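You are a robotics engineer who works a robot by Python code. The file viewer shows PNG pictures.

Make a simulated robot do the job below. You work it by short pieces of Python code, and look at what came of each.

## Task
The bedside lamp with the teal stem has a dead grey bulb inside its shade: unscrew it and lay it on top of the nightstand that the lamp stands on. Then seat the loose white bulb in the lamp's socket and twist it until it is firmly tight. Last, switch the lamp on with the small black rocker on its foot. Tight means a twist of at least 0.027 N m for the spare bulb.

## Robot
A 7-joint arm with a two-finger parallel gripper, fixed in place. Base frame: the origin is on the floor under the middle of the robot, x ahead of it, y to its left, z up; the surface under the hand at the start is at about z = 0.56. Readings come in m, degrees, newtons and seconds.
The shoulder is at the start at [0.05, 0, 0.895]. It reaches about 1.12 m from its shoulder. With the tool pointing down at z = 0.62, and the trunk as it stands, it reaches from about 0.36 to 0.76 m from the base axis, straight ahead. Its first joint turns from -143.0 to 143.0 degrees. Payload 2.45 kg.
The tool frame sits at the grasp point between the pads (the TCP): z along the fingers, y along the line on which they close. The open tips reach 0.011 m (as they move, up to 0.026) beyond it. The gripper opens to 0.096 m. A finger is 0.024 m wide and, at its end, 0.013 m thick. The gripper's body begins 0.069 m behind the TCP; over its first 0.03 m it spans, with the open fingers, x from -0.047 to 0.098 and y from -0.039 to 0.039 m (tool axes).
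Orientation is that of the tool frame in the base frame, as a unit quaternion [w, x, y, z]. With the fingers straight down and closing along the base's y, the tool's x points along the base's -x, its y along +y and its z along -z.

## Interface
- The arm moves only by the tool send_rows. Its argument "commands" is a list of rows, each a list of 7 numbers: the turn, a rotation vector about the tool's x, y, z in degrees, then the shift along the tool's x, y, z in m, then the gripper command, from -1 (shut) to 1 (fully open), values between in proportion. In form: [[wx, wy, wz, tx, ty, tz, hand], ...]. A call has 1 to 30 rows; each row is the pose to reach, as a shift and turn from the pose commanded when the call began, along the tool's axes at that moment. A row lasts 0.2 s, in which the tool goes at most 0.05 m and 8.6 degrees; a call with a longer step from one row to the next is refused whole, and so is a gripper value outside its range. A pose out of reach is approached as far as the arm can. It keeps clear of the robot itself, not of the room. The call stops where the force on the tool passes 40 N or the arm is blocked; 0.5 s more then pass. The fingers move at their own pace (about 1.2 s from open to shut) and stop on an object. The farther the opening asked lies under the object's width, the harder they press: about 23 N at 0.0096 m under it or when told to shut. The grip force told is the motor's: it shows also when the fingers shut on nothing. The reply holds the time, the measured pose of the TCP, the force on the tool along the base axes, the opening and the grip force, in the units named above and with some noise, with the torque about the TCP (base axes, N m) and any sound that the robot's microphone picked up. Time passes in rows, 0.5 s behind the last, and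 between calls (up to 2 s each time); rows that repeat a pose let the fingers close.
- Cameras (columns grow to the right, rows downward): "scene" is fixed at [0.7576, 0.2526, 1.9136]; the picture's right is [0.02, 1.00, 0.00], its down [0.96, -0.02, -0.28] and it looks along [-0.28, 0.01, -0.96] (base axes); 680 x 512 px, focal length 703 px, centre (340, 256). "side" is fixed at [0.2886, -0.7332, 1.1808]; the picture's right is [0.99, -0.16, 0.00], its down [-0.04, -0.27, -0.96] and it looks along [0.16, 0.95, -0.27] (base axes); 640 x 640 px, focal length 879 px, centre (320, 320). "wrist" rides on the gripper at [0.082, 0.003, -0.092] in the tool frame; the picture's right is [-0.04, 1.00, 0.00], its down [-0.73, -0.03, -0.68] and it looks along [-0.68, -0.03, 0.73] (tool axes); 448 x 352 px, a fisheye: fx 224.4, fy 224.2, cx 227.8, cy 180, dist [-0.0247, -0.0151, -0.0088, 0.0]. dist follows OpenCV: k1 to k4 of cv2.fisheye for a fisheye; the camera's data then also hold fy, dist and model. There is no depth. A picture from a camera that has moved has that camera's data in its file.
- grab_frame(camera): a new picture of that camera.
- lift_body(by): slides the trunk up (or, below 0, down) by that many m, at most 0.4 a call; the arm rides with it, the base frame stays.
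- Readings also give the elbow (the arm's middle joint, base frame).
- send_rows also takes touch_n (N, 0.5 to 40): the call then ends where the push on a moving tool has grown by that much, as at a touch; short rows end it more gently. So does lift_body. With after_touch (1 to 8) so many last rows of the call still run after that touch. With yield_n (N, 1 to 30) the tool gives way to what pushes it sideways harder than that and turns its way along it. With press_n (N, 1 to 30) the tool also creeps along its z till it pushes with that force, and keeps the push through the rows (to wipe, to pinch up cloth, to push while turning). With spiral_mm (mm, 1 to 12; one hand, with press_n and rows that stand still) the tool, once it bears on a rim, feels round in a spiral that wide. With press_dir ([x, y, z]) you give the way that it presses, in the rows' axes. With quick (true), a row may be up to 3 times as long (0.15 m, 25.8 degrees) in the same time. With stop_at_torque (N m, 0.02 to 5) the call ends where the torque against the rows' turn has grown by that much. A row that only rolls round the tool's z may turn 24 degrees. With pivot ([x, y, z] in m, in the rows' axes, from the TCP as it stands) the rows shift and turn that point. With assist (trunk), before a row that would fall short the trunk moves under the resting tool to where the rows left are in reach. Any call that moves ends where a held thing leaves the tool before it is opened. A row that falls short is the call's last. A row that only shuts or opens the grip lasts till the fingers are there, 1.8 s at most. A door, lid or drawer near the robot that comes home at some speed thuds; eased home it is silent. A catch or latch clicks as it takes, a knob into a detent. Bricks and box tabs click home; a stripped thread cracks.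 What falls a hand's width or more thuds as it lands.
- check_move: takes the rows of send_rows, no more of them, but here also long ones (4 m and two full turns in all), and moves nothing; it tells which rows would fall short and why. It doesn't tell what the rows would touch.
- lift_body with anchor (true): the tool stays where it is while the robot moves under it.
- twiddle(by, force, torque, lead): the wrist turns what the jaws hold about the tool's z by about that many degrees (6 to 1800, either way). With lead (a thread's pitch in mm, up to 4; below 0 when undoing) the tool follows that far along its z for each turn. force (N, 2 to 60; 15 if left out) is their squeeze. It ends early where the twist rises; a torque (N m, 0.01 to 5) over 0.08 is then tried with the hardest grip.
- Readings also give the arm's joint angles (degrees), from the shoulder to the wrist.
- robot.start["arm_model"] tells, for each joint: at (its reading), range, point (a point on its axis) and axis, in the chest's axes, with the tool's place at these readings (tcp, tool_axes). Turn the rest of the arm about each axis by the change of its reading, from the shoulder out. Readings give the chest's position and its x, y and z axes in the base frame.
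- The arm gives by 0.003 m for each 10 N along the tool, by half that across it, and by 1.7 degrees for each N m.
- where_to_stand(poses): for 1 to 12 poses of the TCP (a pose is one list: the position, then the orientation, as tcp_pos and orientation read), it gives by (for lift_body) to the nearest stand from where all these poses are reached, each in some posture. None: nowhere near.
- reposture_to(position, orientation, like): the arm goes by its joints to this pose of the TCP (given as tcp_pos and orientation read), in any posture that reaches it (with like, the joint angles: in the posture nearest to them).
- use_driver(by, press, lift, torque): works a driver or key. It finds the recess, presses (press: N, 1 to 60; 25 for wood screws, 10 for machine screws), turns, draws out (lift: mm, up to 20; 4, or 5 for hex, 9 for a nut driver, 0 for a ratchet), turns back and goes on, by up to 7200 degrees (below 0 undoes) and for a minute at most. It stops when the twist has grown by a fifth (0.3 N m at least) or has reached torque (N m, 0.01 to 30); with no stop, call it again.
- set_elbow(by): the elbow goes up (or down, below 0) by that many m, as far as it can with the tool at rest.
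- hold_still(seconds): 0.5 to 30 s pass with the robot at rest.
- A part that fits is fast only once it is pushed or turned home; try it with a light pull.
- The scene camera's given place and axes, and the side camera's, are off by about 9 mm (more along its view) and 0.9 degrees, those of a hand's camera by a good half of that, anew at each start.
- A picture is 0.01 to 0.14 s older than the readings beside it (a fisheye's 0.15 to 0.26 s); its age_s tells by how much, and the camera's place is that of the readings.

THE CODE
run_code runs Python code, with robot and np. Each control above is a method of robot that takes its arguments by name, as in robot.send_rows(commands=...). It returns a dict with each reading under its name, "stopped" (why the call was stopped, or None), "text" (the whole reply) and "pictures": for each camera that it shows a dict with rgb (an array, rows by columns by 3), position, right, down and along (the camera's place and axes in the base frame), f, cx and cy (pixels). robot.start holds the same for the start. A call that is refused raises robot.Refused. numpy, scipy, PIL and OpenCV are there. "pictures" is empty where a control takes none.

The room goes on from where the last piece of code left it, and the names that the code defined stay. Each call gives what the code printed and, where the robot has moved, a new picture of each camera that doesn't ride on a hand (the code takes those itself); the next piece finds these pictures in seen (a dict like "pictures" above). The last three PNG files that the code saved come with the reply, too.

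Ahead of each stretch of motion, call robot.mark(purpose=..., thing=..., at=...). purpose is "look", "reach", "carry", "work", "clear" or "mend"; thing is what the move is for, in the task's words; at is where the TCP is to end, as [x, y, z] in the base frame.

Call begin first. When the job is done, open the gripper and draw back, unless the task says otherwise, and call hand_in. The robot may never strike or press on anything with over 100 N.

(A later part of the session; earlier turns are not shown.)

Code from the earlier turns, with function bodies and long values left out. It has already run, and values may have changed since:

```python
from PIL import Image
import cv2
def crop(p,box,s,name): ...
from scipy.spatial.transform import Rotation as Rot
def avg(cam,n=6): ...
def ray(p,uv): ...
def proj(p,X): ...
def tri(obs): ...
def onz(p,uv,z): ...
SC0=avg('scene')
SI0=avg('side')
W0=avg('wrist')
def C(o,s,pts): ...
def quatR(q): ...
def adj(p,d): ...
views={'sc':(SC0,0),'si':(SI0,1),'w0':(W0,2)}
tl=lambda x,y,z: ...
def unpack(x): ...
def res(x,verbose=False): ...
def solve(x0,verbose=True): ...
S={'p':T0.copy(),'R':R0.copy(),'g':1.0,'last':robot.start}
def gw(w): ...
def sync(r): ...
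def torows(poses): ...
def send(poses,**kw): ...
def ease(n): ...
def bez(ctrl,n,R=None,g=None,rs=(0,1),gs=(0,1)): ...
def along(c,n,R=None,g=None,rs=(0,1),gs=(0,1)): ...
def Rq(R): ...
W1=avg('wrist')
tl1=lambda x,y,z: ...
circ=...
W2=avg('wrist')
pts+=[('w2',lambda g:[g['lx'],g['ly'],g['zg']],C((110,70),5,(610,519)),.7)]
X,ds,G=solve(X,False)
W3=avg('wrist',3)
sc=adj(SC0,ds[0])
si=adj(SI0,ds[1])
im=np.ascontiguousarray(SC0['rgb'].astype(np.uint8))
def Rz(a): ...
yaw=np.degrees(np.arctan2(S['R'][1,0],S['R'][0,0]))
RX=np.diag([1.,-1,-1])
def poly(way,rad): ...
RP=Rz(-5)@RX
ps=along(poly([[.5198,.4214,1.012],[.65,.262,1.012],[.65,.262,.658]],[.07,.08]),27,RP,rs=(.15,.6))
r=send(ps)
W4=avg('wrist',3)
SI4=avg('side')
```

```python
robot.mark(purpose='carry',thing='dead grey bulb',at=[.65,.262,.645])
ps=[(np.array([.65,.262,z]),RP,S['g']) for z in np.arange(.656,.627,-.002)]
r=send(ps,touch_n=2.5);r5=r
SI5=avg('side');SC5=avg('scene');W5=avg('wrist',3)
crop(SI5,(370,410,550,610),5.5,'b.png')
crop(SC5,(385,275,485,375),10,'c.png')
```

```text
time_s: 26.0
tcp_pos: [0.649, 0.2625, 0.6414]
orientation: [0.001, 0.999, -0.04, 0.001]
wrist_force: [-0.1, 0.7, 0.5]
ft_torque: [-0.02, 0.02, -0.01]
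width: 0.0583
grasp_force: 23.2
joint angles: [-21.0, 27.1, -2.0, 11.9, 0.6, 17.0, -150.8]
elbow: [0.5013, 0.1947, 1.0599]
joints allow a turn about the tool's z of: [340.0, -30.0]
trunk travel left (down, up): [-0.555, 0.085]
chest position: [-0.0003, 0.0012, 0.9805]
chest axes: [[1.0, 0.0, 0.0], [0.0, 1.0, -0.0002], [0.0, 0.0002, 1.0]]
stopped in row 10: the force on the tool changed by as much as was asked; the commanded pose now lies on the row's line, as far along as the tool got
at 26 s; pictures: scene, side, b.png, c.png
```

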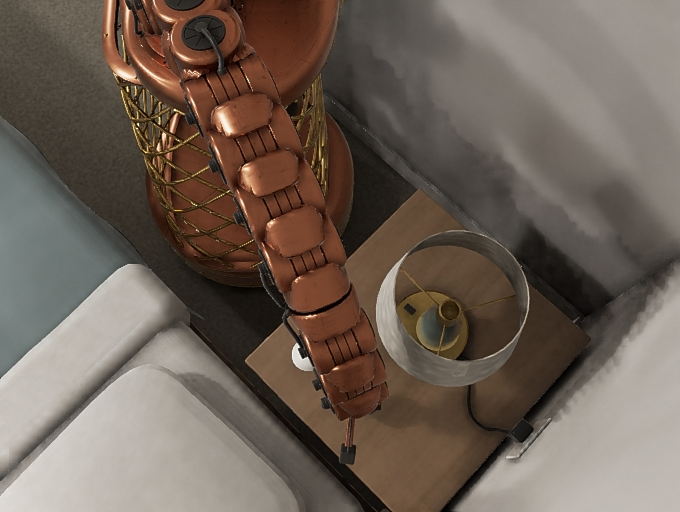

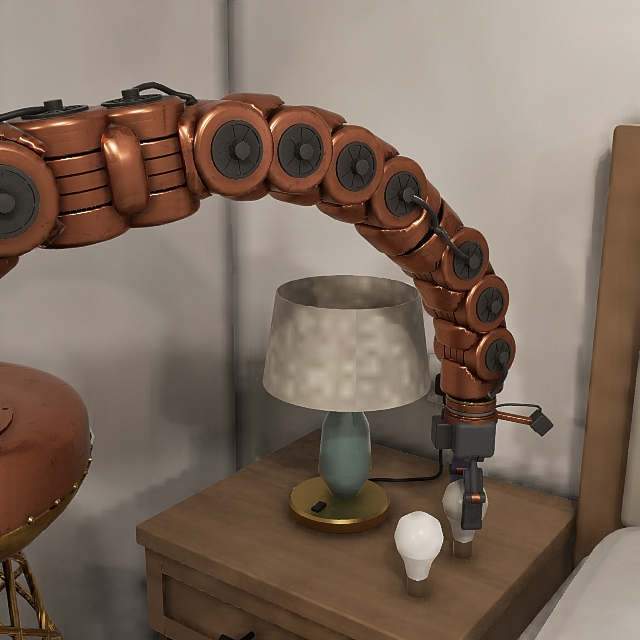

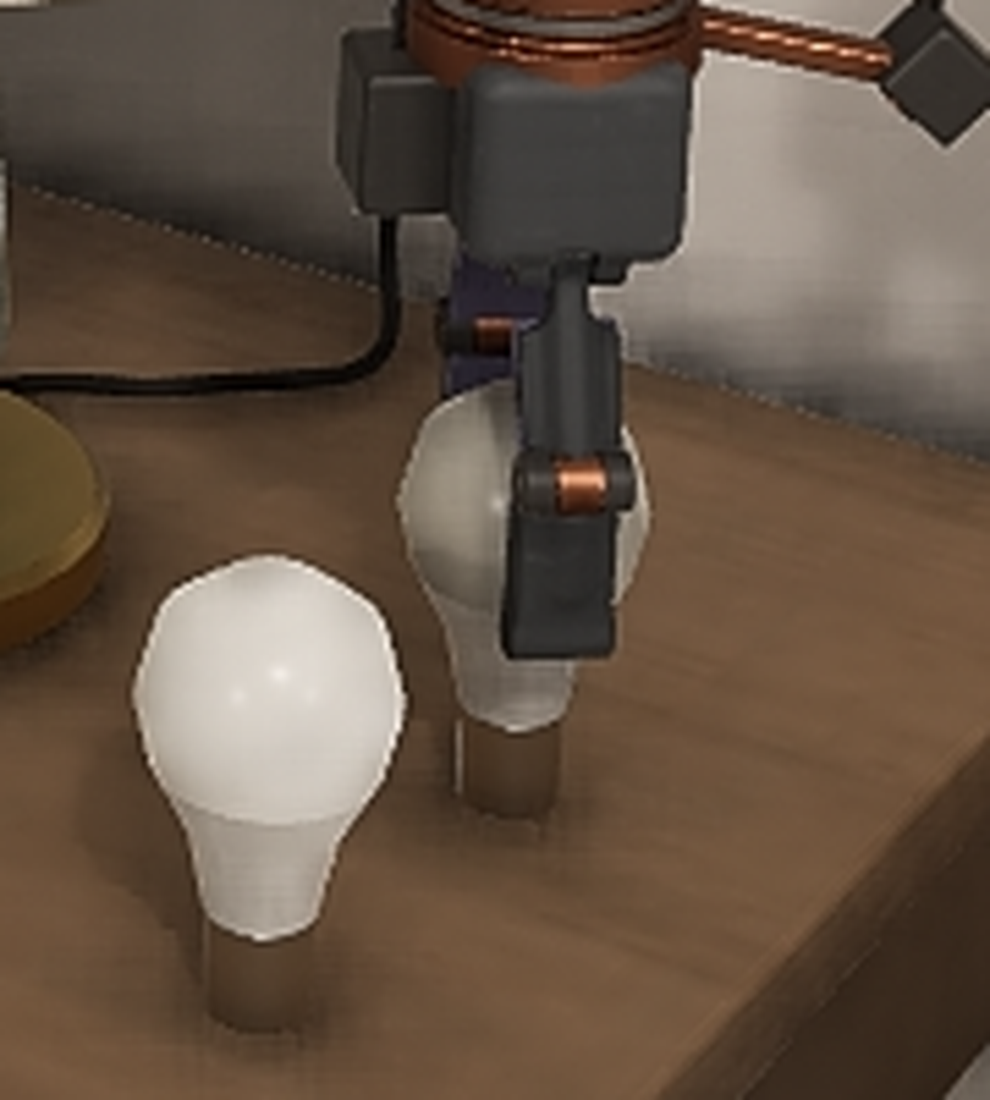

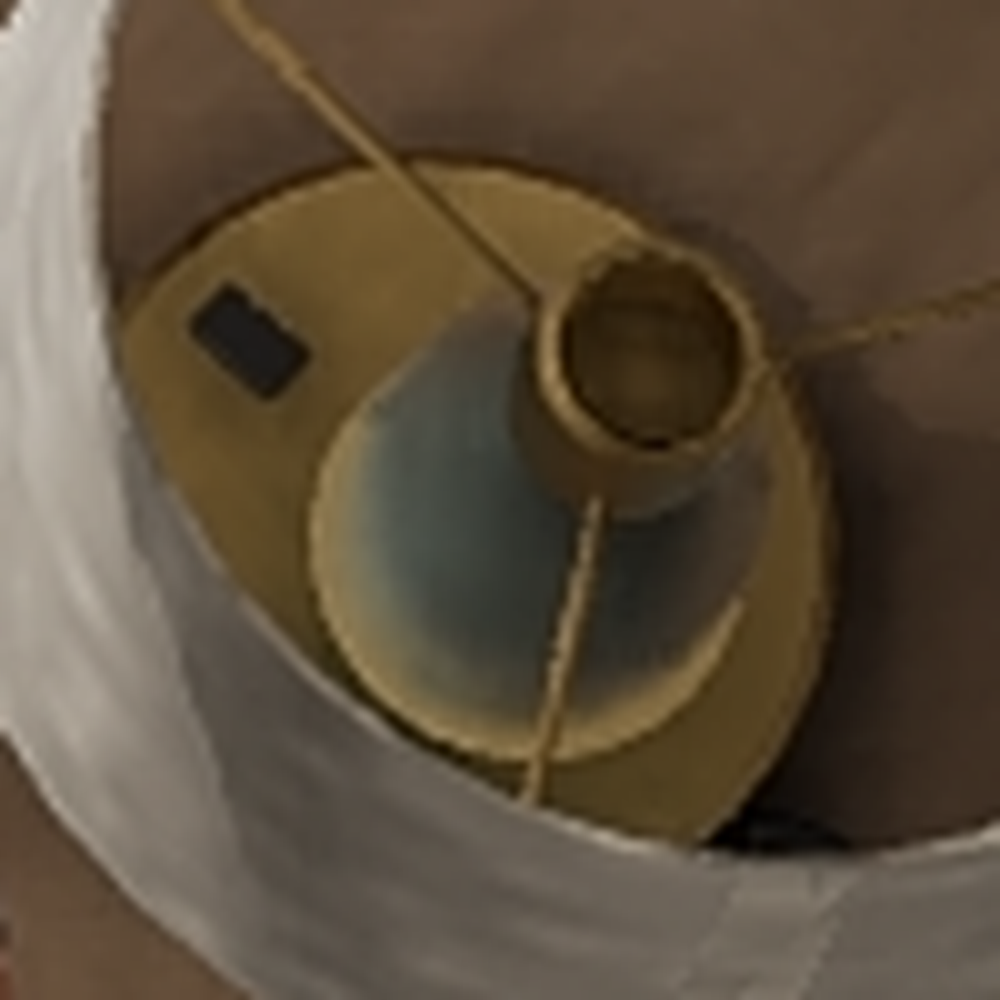

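```python
g_=onz(si,(370+524/5.5,410+507/5.5),.638);w_=onz(si,(370+270/5.5,410+697/5.5),.638)
print(g_,w_,w_-g_+[.65,.262,.638])
S['p']=np.array([.65,.262,.6412]);S['R']=RP
robot.mark(purpose='clear',thing='dead grey bulb',at=[.65,.262,.70])
p0=S['p'].copy()
ps=[(p0,RP,gw(w)) for w in (.062,.072)]
ps+=[(p0+[0,0,dz],RP,gw(w)) for dz,w in ((.004,.08),(.015,.082),(.035,.082),(.055,.082))]
r=send(ps)
robot.mark(purpose='reach',thing='loose white bulb',at=[.565,.184,.641])
r=send(bez([[.645,.257,.735],[.565,.184,.74],[.565,.184,.697]],9,Rz(-8)@RX));r6=r
W6=avg('wrist',4);SI6=avg('side')
crop(W6,(0,0,448,352),2.6,'a.png')
crop(SI6,(350,410,530,610),5.5,'b.png')
```

```text
[0.64827245 0.25586382 0.638     ] [0.56376017 0.1792175  0.638     ] [0.56548772 0.18535368 0.638     ]
time_s: 28.3
tcp_pos: [0.6516, 0.2624, 0.6945]
orientation: [0.001, 0.999, -0.04, 0.001]
wrist_force: [0.2, 0.0, 0.6]
ft_torque: [0.02, -0.02, 0.0]
width: 0.082
grasp_force: 0.0
joint angles: [-20.5, 24.9, -2.4, 12.8, 1.4, 18.0, -150.9]
elbow: [0.4986, 0.1914, 1.1057]
joints allow a turn about the tool's z of: [340.0, -20.0]
trunk travel left (down, up): [-0.555, 0.085]
chest position: [-0.0003, 0.0012, 0.9805]
chest axes: [[1.0, 0.0, 0.0], [0.0, 1.0, -0.0002], [0.0, 0.0002, 1.0]]
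time_s: 30.4
tcp_pos: [0.5672, 0.1839, 0.6961]
orientation: [-0.001, 0.998, -0.065, 0.0]
wrist_force: [-0.8, -0.7, -0.9]
ft_torque: [-0.01, 0.0, -0.02]
width: 0.082
grasp_force: 0.1
joint angles: [-18.9, 20.0, -0.6, 22.1, 1.5, 10.4, -153.8]
elbow: [0.4656, 0.1488, 1.1506]
joints allow a turn about the tool's z of: [330.0, -30.0]
trunk travel left (down, up): [-0.555, 0.085]
chest position: [-0.0002, 0.0012, 0.9805]
chest axes: [[1.0, 0.0, -0.0002], [0.0, 1.0, -0.0002], [0.0002, 0.0002, 1.0]]
at 30 s; pictures: scene, side, a.png, b.png
```

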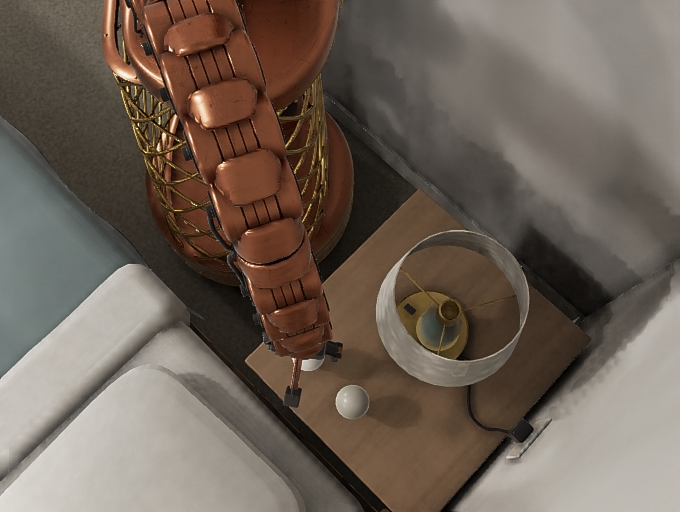

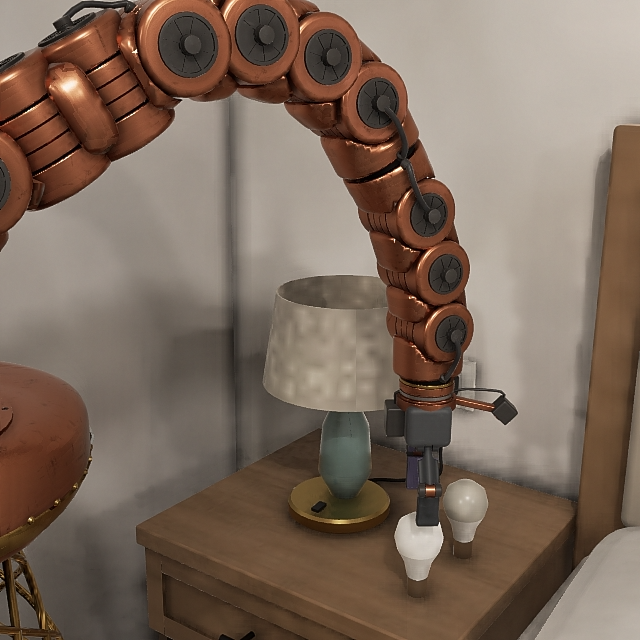

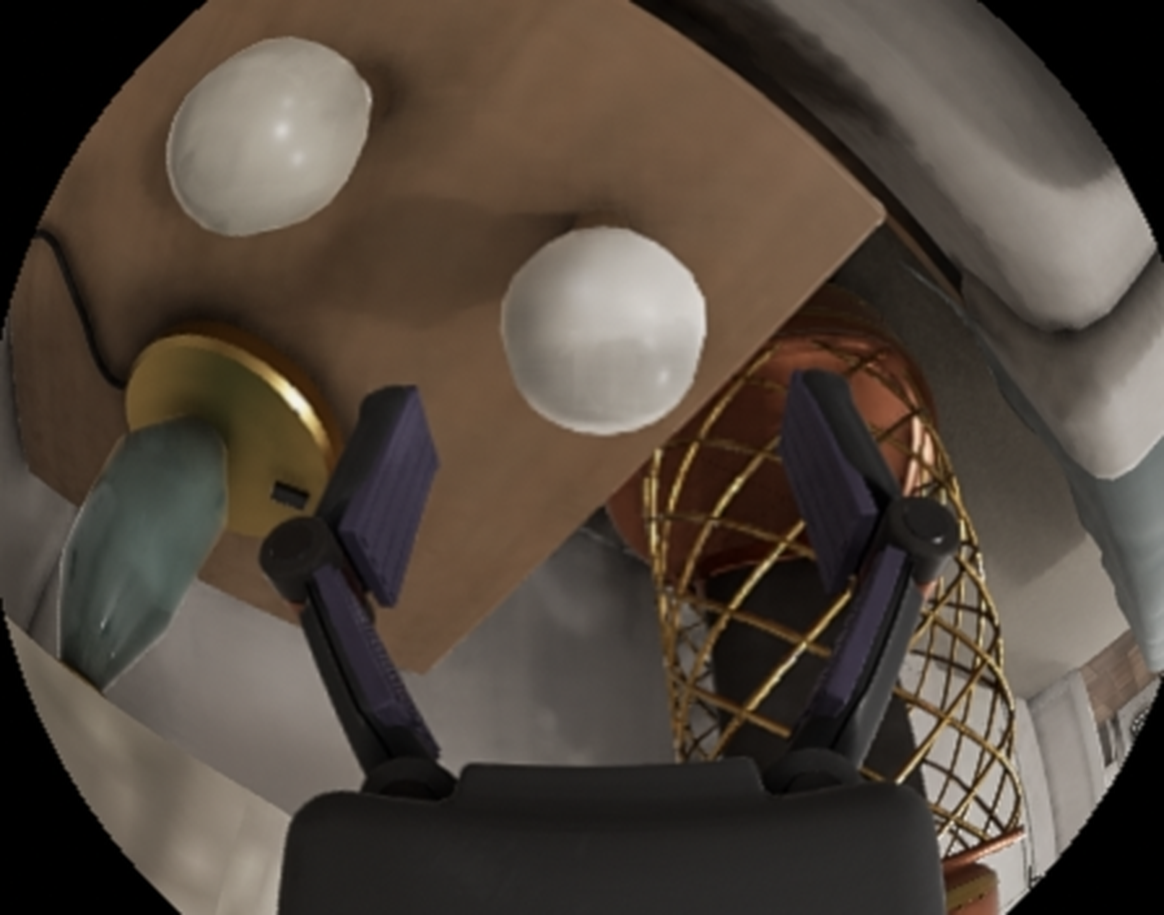

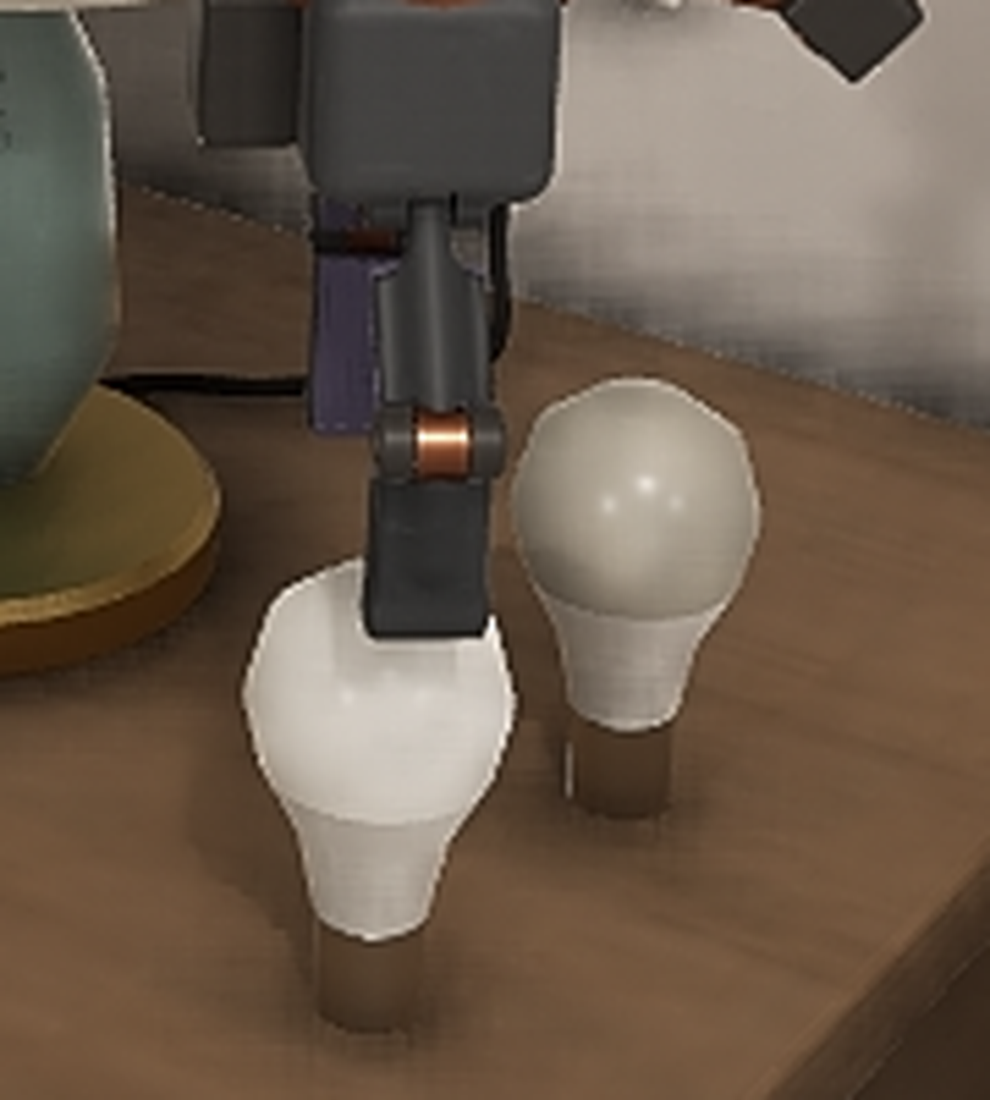

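```python
views['w6']=(W6,2);views['w3']=(W3,2)
pts+=[('w6',lambda g:[g['wx'],g['wy'],g['wz']],C((0,0),2.6,(604,330)),.5),
('w6',lambda g:[g['kx'],g['ky'],g['kz']],C((0,0),2.6,(289,497)),.7),
('w6',lambda g:[g['ax'],g['ay'],g['tz']],C((0,0),2.6,(888,214)),.8),
('w3',lambda g:[g['lx'],g['ly'],g['zg']+.0095],C((0,0),2.6,(607,456)),1.)]
circ+=[('w3','zt','rt',C((0,0),2.6,[(220,20),(120,140),(68,270),(59,380),(100,530),(200,660),(330,738),(900,712),(1030,630),(1120,490),(1149,330),(1110,170),(1030,55)]))]
X,ds,G=solve(X,False)
sc=adj(SC0,ds[0]);si=adj(SI0,ds[1])
print(W6['position'],onz(adj(W6,ds[2]),(604/2.6,330/2.6),.638))
print('grey in hand, on table',onz(adj(W5,ds[2]),(607/2.6,456/2.6),.638),W5['position'])
SC6=avg('scene')
def blob(p,c,rad,thr):
    g=p['rgb'].min(2);yy,xx=np.mgrid[:g.shape[0],:g.shape[1]]
    m=(np.hypot(xx+.5-c[0],yy+.5-c[1])<rad)&(g>thr)
    return xx[m].mean()+.5,yy[m].mean()+.5,np.sqrt(m.sum()/np.pi)
a=blob(SC0,(308.4,354.6),21,85);b=blob(SC6,(352.5,402),21,85);print(a,b,onz(sc,a[:2],.638),onz(sc,b[:2],.638))
crop(W6,(85,165,135,215),16,'a.png')
crop(SI6,(303,492,335,520),28,'b.png')
```

```text
[-12.2  10.8  17. ] [ 0.68 -0.21 -0.33]
[ -3.   -0.4 -14.3] [ 0.01  0.31 -0.28]
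[-1.2 -3.5  3.9] [-0.22 -0.92  0.66]
{'lx': (0.5208, 0.0002), 'ly': (0.4213, 0.0002), 'zt': (0.8888, 0.0013), 'rt': (0.0986, 0.0003), 'zb': (0.7553, 0.0015), 'rb': (0.1188, 0.0004), 'zg': (0.8369, 0.0014), 'wx': (0.5663, 0.0007), 'wy': (0.1846, 0.0004), 'wz': (0.6353, 0.0017), 'tz': (0.5556, 0.0023), 'ax': (0.5641, 0.001), 'ay': (0.0601, 0.0011), 'bx': (0.5333, 0.0016), 'by': (0.7244, 0.0019), 'kx': (0.4748, 0.0008), 'ky': (0.3756, 0.0009), 'kz': (0.5841, 0.0018), 'hw': (0.0119, 0.0002), 'tip': (0.0104, 0.0012), 'back': (-0.0321, 0.0013), 'rg': (0.0297, 0.0003), 'tip1': (0.0152, 0.0013)}
[0.648  0.1704 0.7871] [0.56788541 0.18449074 0.638     ]
grey in hand, on table [0.65260524 0.26199289 0.638     ] [0.7324 0.2521 0.7335]
(np.float64(308.28177727784026), np.float64(354.5134983127109), np.float64(16.821934752500674)) (np.float64(349.40934065934067), np.float64(401.4010989010989), np.float64(15.222667215103916)) [0.56629017 0.184442   0.638     ] [0.65011276 0.25627283 0.638     ]
at 30 s; pictures: a.png, b.png
```

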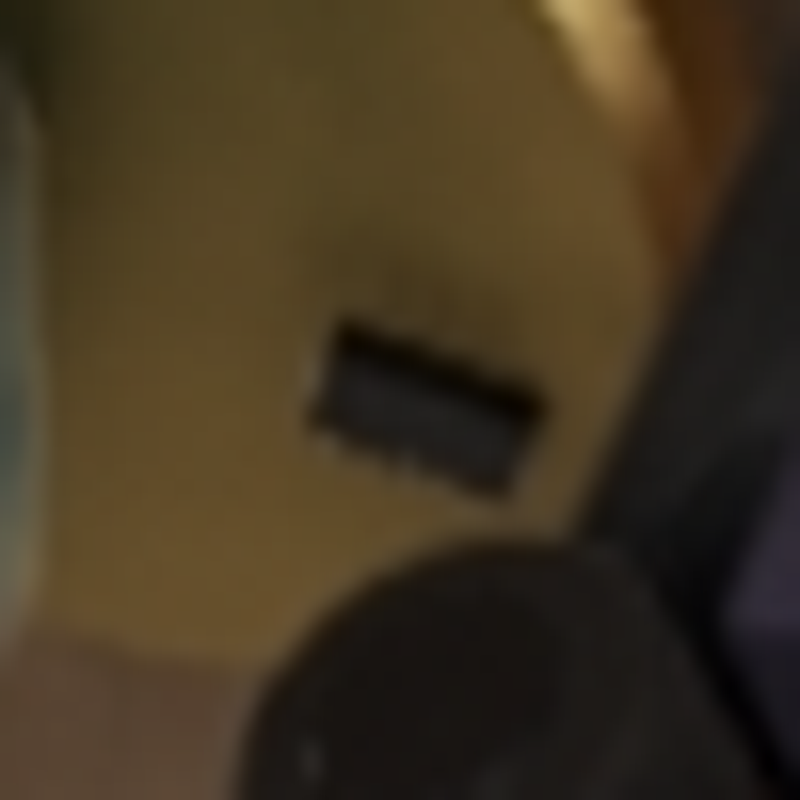

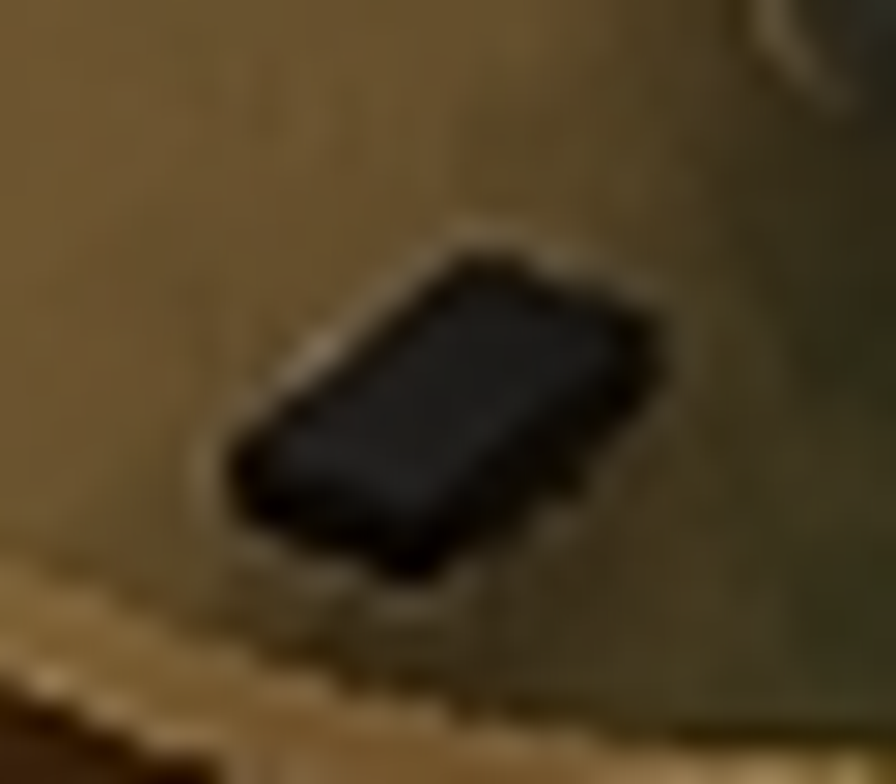

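```python
Rt0=np.array(robot.start['arm_model']['tool_axes']).T
Bc=Rt0.T@np.c_[W0['right'],W0['down'],W0['along']];oc=np.array([.0817,.0034,-.0918])
def campose(W=None):
    W=W or robot.grab_frame(camera='wrist')['pictures']['wrist']
    R=Rot.from_matrix(np.c_[W['right'],W['down'],W['along']]@Bc.T).as_matrix()
    return W['position']-R@oc,R
for W in (W1,W2,W3,W4,W5,W6):
    p,R=campose(W);print(p.round(4),R[:,2].round(4),np.degrees(np.arctan2(R[1,0],R[0,0])).round(2))
S['p'],S['R']=campose(W6)
RW=Rz(-7.6)@RX
robot.mark(purpose='reach',thing='loose white bulb',at=[.5663,.1846,.640])
ps=bez([[.5663,.1846,.67],[.5663,.1846,.640]],6,RW,gw(.072),gs=(.3,1))
r=send(ps)
W7=avg('wrist',3);SI7=avg('side');print(campose(W7))
crop(W7,(110,70,350,270),5,'a.png')
crop(SI7,(350,410,530,610),5.5,'b.png')
```

```text
[0.5188 0.4208 0.9155] [ 2.0e-04  1.7e-03 -1.0e+00] 179.95
[0.519  0.4211 0.8411] [-3.6e-03  2.0e-04 -1.0e+00] -179.98
[0.5206 0.4225 0.8508] [ 0.0019 -0.0022 -1.    ] 10.35
[0.65   0.262  0.6578] [ 1.6e-03 -4.0e-04 -1.0e+00] -4.78
[0.6516 0.2622 0.6414] [ 0.0033 -0.001  -1.    ] -4.8
[0.5675 0.1846 0.6953] [ 2.0e-04  1.9e-03 -1.0e+00] -7.49
time_s: 32.2
tcp_pos: [0.5657, 0.1848, 0.6409]
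orientation: [0.001, 0.998, -0.069, 0.002]
wrist_force: [0.4, -0.3, 0.2]
ft_torque: [0.01, -0.01, 0.01]
width: 0.0731
grasp_force: 0.0
joint angles: [-19.0, 22.4, -0.7, 21.6, 1.0, 8.8, -152.6]
elbow: [0.4772, 0.1543, 1.107]
joints allow a turn about the tool's z of: [330.0, -20.0]
trunk travel left (down, up): [-0.555, 0.085]
chest position: [-0.0002, 0.0012, 0.9805]
chest axes: [[1.0, 0.0, -0.0001], [0.0, 1.0, -0.0002], [0.0001, 0.0002, 1.0]]
(array([0.56520218, 0.18436229, 0.641955  ]), array([[ 9.90024674e-01, -1.40785148e-01,  5.53951284e-03],
       [-1.40786941e-01, -9.90039915e-01, -6.68223735e-05],
       [ 5.49374642e-03, -7.13735268e-04, -9.99984655e-01]]))
at 32 s; pictures: scene, side, a.png, b.png
```

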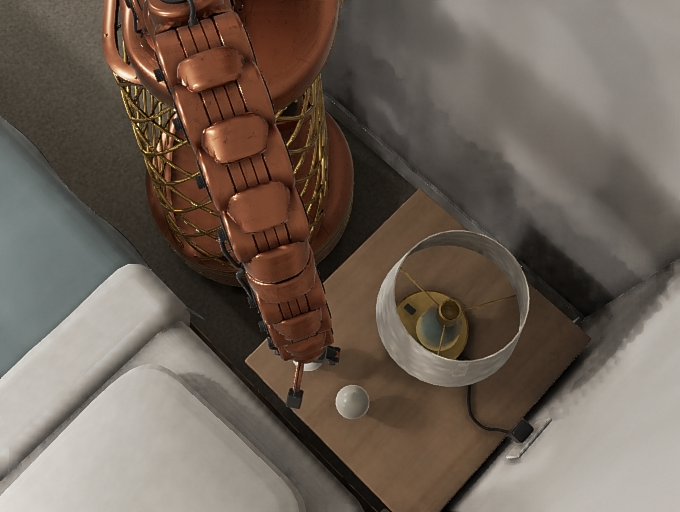

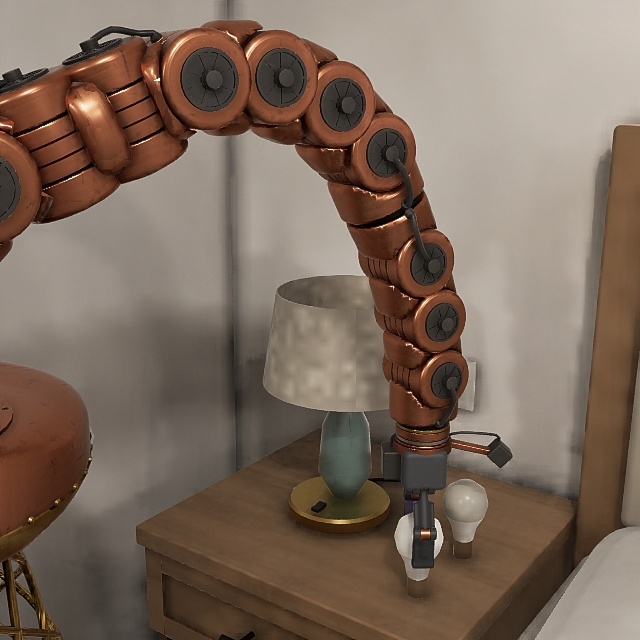

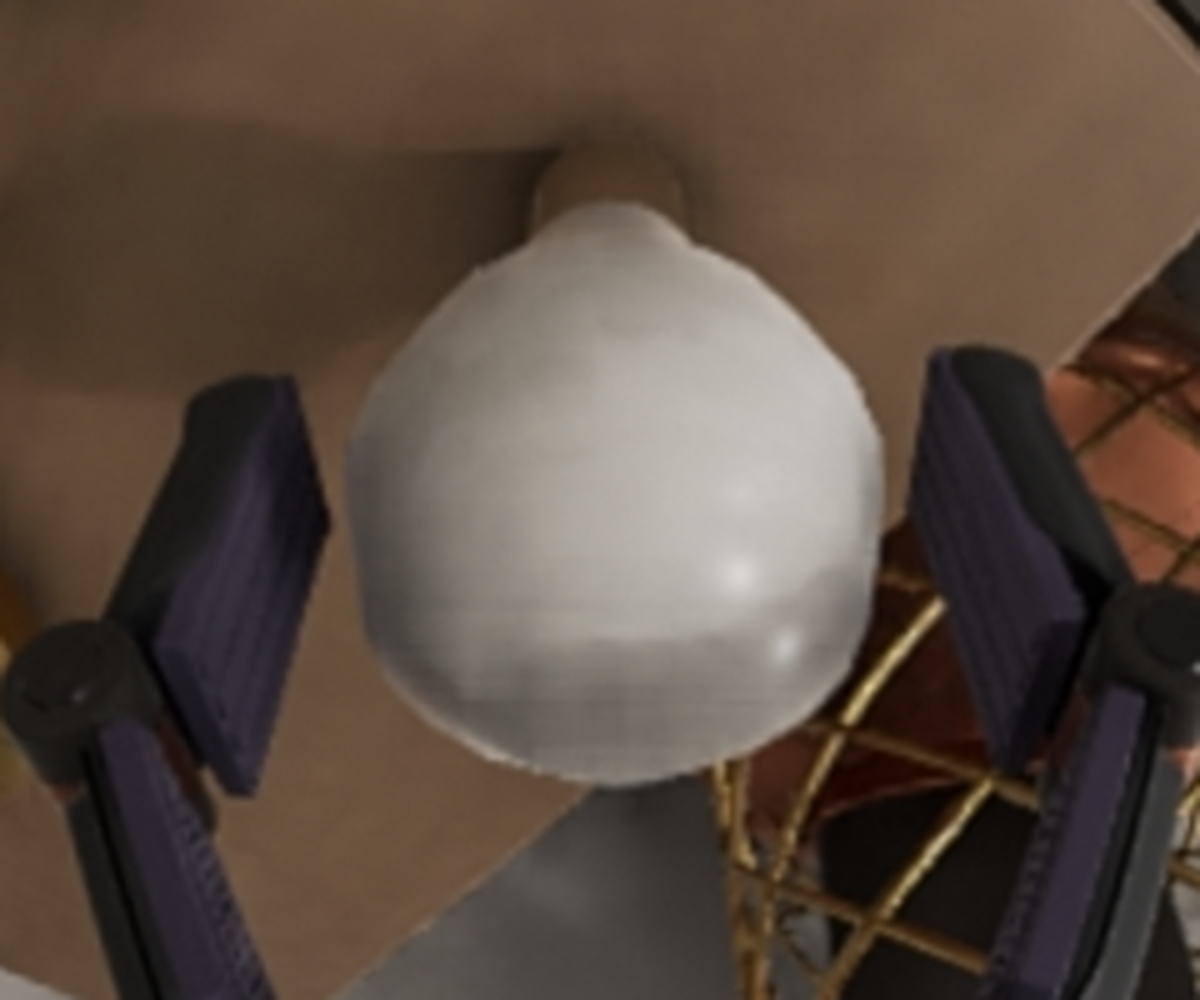

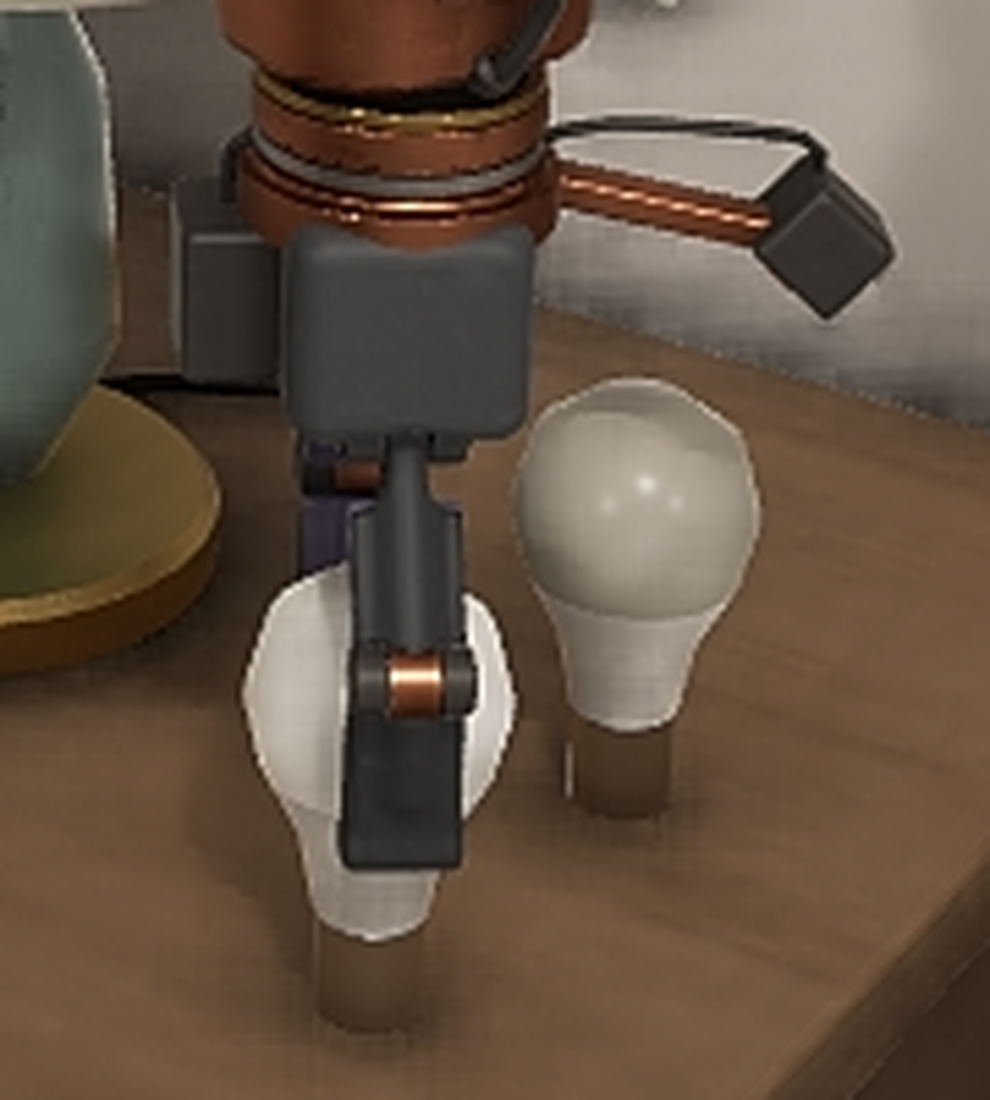

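```python
robot.mark(purpose='reach',thing='loose white bulb',at=[.5663,.1846,.640])
r=send([(S['p'],RW,gw(.048))])
W8=avg('wrist',2)
assert .055<r['width']<.062 and r['grasp_force']>10
RS=Rz(10.3)@RX
robot.mark(purpose='carry',thing='loose white bulb',at=[.5205,.4217,.846])
ps=along(poly([[.5663,.1846,1.012],[.5205,.4217,1.012],[.5205,.4217,.882]],[.11,.07]),25,RS,rs=(.4,.85))
r=send(ps)
W9=avg('wrist',4);SI9=avg('side');print(campose(W9))
crop(W9,(180,60,290,150),10,'a.png')
crop(W4,(180,60,290,150),10,'b.png')
crop(W9,(0,0,448,352),2.6,'c.png')
```

```text
time_s: 33.2
tcp_pos: [0.5648, 0.1829, 0.6427]
orientation: [0.001, 0.998, -0.069, 0.002]
wrist_force: [-0.1, -0.3, 0.7]
mean force: [-0.17, -0.05, 0.48]
ft_torque: [0.0, 0.02, 0.0]
width: 0.0592
grasp_force: 21.4
joint angles: [-18.9, 22.4, -0.7, 21.6, 1.0, 8.8, -152.6]
elbow: [0.4774, 0.1548, 1.1037]
joints allow a turn about the tool's z of: [330.0, -20.0]
trunk travel left (down, up): [-0.555, 0.085]
chest position: [-0.0003, 0.0012, 0.9806]
chest axes: [[1.0, 0.0, 0.0], [0.0, 1.0, -0.0002], [0.0, 0.0002, 1.0]]
time_s: 38.6
tcp_pos: [0.5206, 0.421, 0.8834]
orientation: [0.002, 0.996, 0.088, 0.002]
wrist_force: [0.1, 0.6, -0.4]
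ft_torque: [0.02, 0.0, 0.0]
width: 0.0592
grasp_force: 21.5
joint angles: [-35.9, 17.7, -4.8, 14.4, 5.9, 23.0, -148.6]
elbow: [0.3701, 0.2895, 1.2565]
joints allow a turn about the tool's z of: [320.0, -20.0]
trunk travel left (down, up): [-0.555, 0.085]
chest position: [-0.0002, 0.0013, 0.9806]
chest axes: [[1.0, 0.0, -0.0001], [0.0, 1.0, -0.0003], [0.0001, 0.0003, 1.0]]
(array([0.52049873, 0.4219454 , 0.8826074 ]), array([[ 9.84864153e-01,  1.73320164e-01,  1.64944144e-03],
       [ 1.73325253e-01, -9.84857574e-01, -3.73034862e-03],
       [ 9.77920263e-04,  3.95977649e-03, -9.99991682e-01]]))
at 39 s; pictures: scene, side, a.png, b.png, c.png
```

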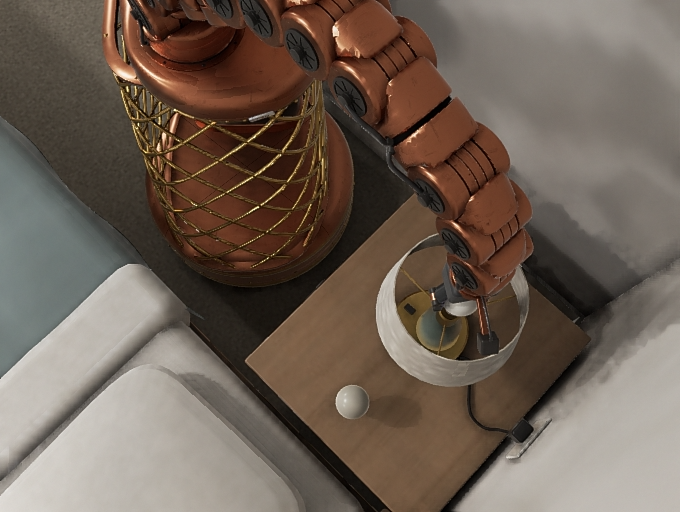

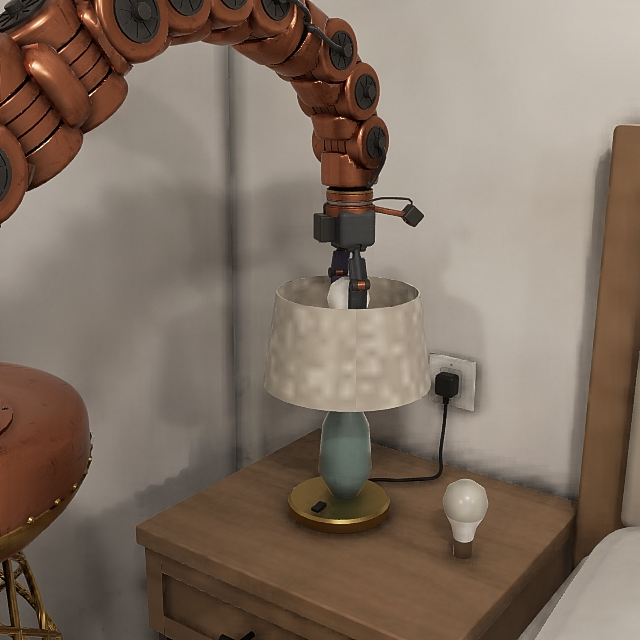

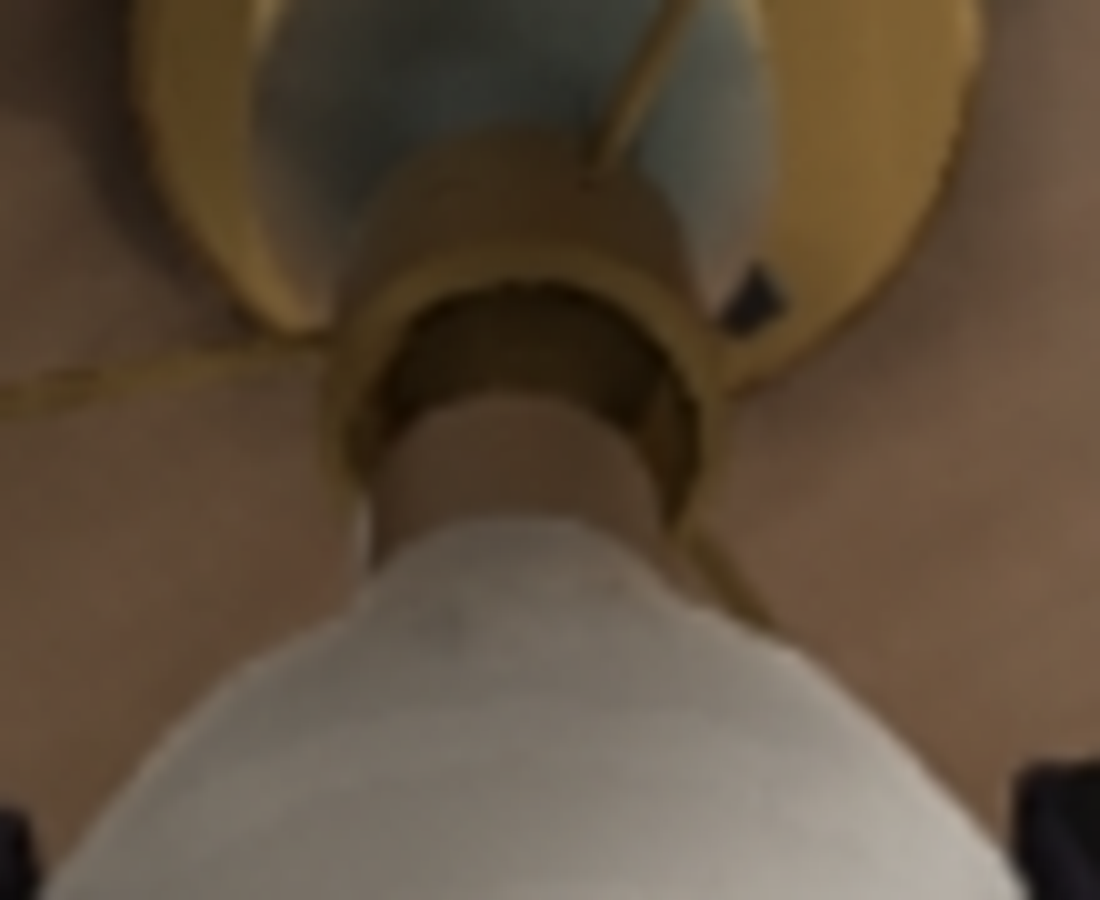

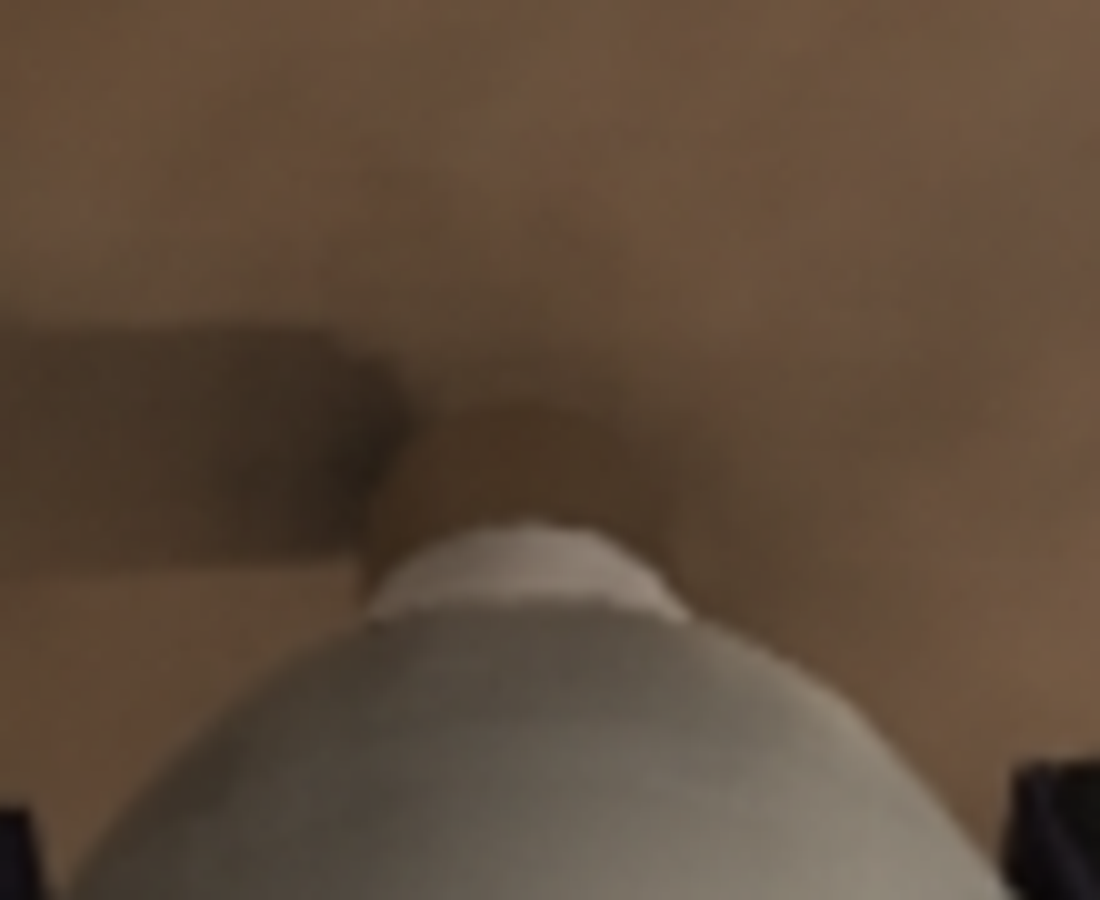

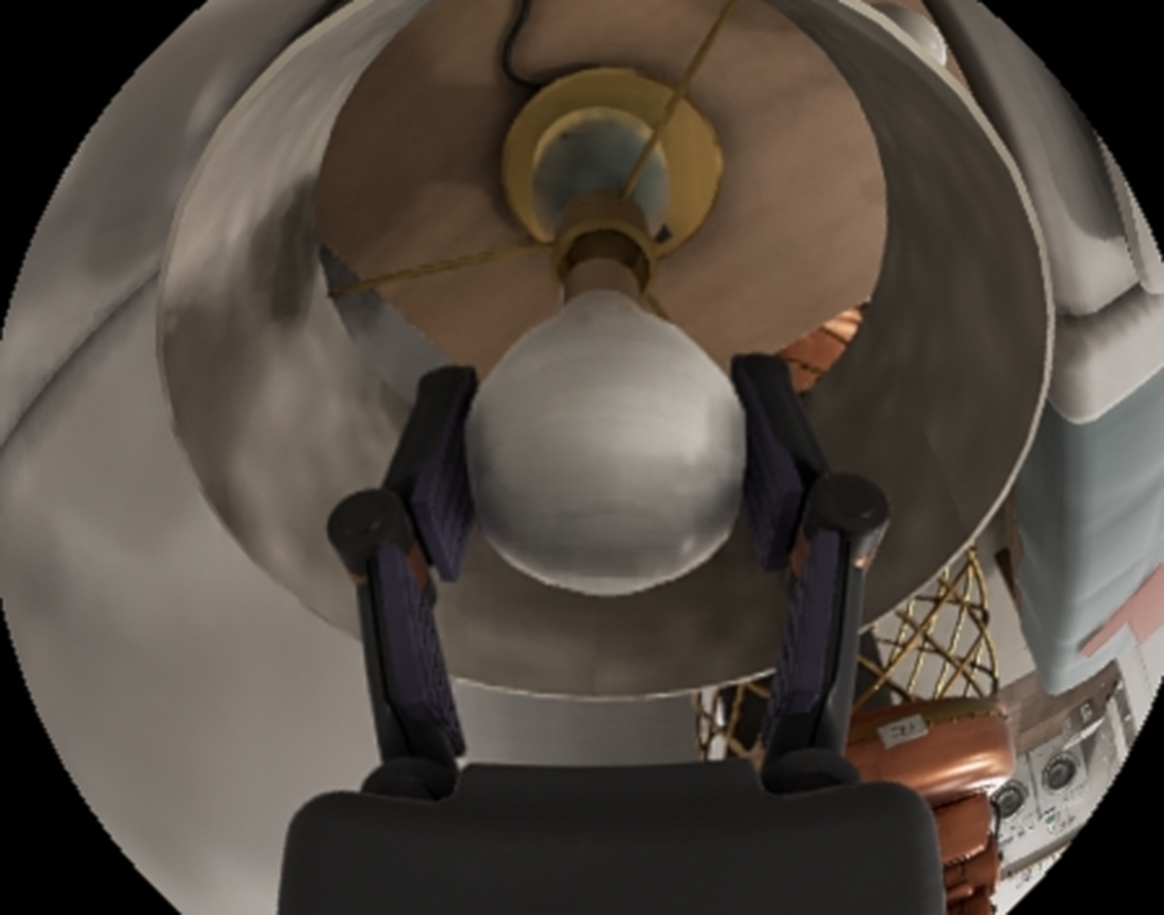

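```python
robot.mark(purpose='carry',thing='loose white bulb',at=[.5202,.4208,.845])
zs=[.878,.874,.871,.868,.865,.861,.857,.853,.850,.848,.846,.844,.842,.840,.838]
r=send([(np.array([.5202,.4208,z]),RS,S['g']) for z in zs],touch_n=3)
W10=avg('wrist',4);print(campose(W10))
crop(W10,(180,70,290,150),10,'a.png')
```

```text
time_s: 41.8
tcp_pos: [0.5198, 0.4209, 0.846]
orientation: [0.003, 0.996, 0.088, 0.002]
wrist_force: [-2.2, -0.8, -0.7]
ft_torque: [-0.1, 0.0, -0.01]
width: 0.0592
grasp_force: 21.5
joint angles: [-35.9, 18.6, -5.0, 15.0, 5.9, 21.3, -148.5]
elbow: [0.3738, 0.2965, 1.2311]
joints allow a turn about the tool's z of: [320.0, -20.0]
trunk travel left (down, up): [-0.555, 0.085]
chest position: [-0.0004, 0.0013, 0.9805]
chest axes: [[1.0, 0.0001, 0.0001], [-0.0001, 1.0, -0.0003], [-0.0001, 0.0003, 1.0]]
stopped in row 13: the force on the tool changed by as much as was asked; the commanded pose now lies on the row's line, as far along as the tool got
(array([0.52059433, 0.42127448, 0.8451198 ]), array([[ 0.98526445,  0.17101223,  0.00296162],
       [ 0.17102639, -0.98525124, -0.005474  ],
       [ 0.00198182,  0.00589986, -0.99998063]]))
at 42 s; pictures: scene, side, a.png
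```

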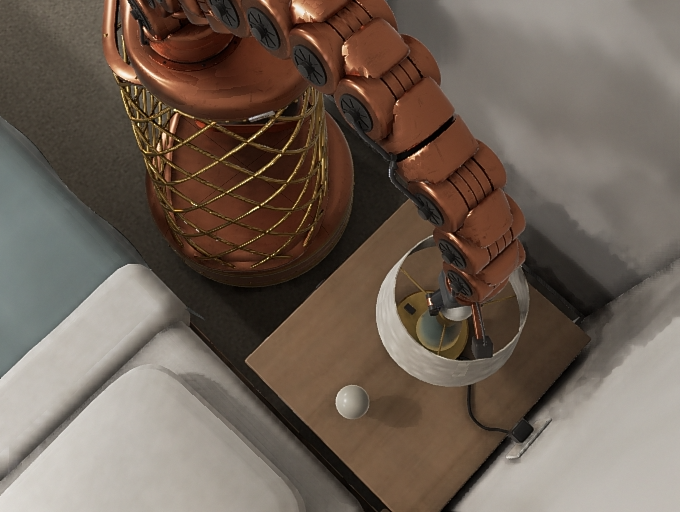

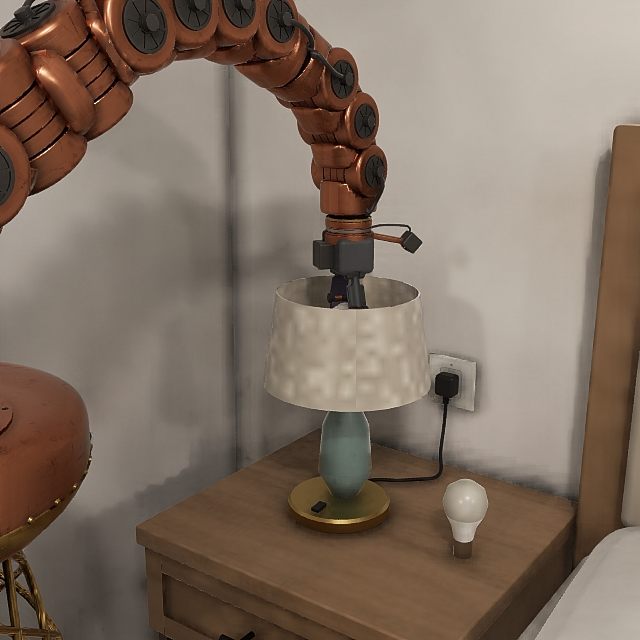

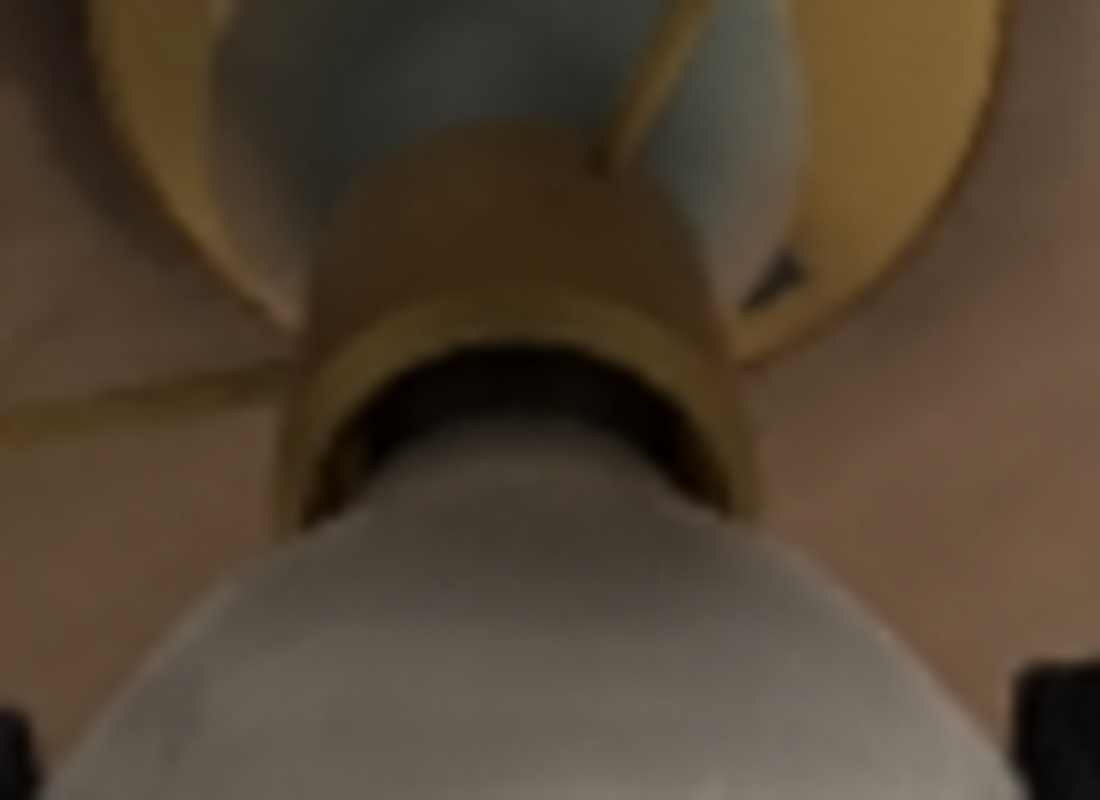

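```python
robot.mark(purpose='work',thing='loose white bulb',at=[.5202,.4210,.8415])
r=robot.twiddle(by=720,force=12,torque=0.06,lead=3.6)
print(r['text']);sync(r)
W11=avg('wrist',3);print(campose(W11))
crop(W11,(0,0,448,352),2.6,'a.png')
crop(W11,(180,70,290,150),10,'b.png')
```

```text
time_s: 60.5
tcp_pos: [0.5189, 0.4224, 0.8425]
orientation: [-0.001, -0.491, 0.871, -0.001]
wrist_force: [0.4, -0.8, -0.2]
mean force: [0.83, 0.3, 0.25]
ft_torque: [0.0, 0.0, 0.0]
width: 0.0725
grasp_force: 0.0
joint angles: [-29.3, 18.6, -10.2, 14.6, 12.5, 21.6, -17.8]
elbow: [0.3736, 0.2939, 1.2284]
trunk travel left (down, up): [-0.555, 0.085]
chest position: [-0.0003, 0.0013, 0.9806]
chest axes: [[1.0, 0.0, 0.0], [0.0, 1.0, -0.0003], [0.0, 0.0003, 1.0]]
fingers rolled: 369.0
strokes: 4
stopped: the twist at the wrist rose to the torque asked for
(array([0.51867269, 0.42165129, 0.84152082]), array([[-0.51759851, -0.85562013, -0.00244246],
       [-0.85562096,  0.51760191, -0.00101414],
       [ 0.00213194,  0.0015649 , -0.9999965 ]]))
at 61 s; pictures: scene, side, a.png, b.png
```

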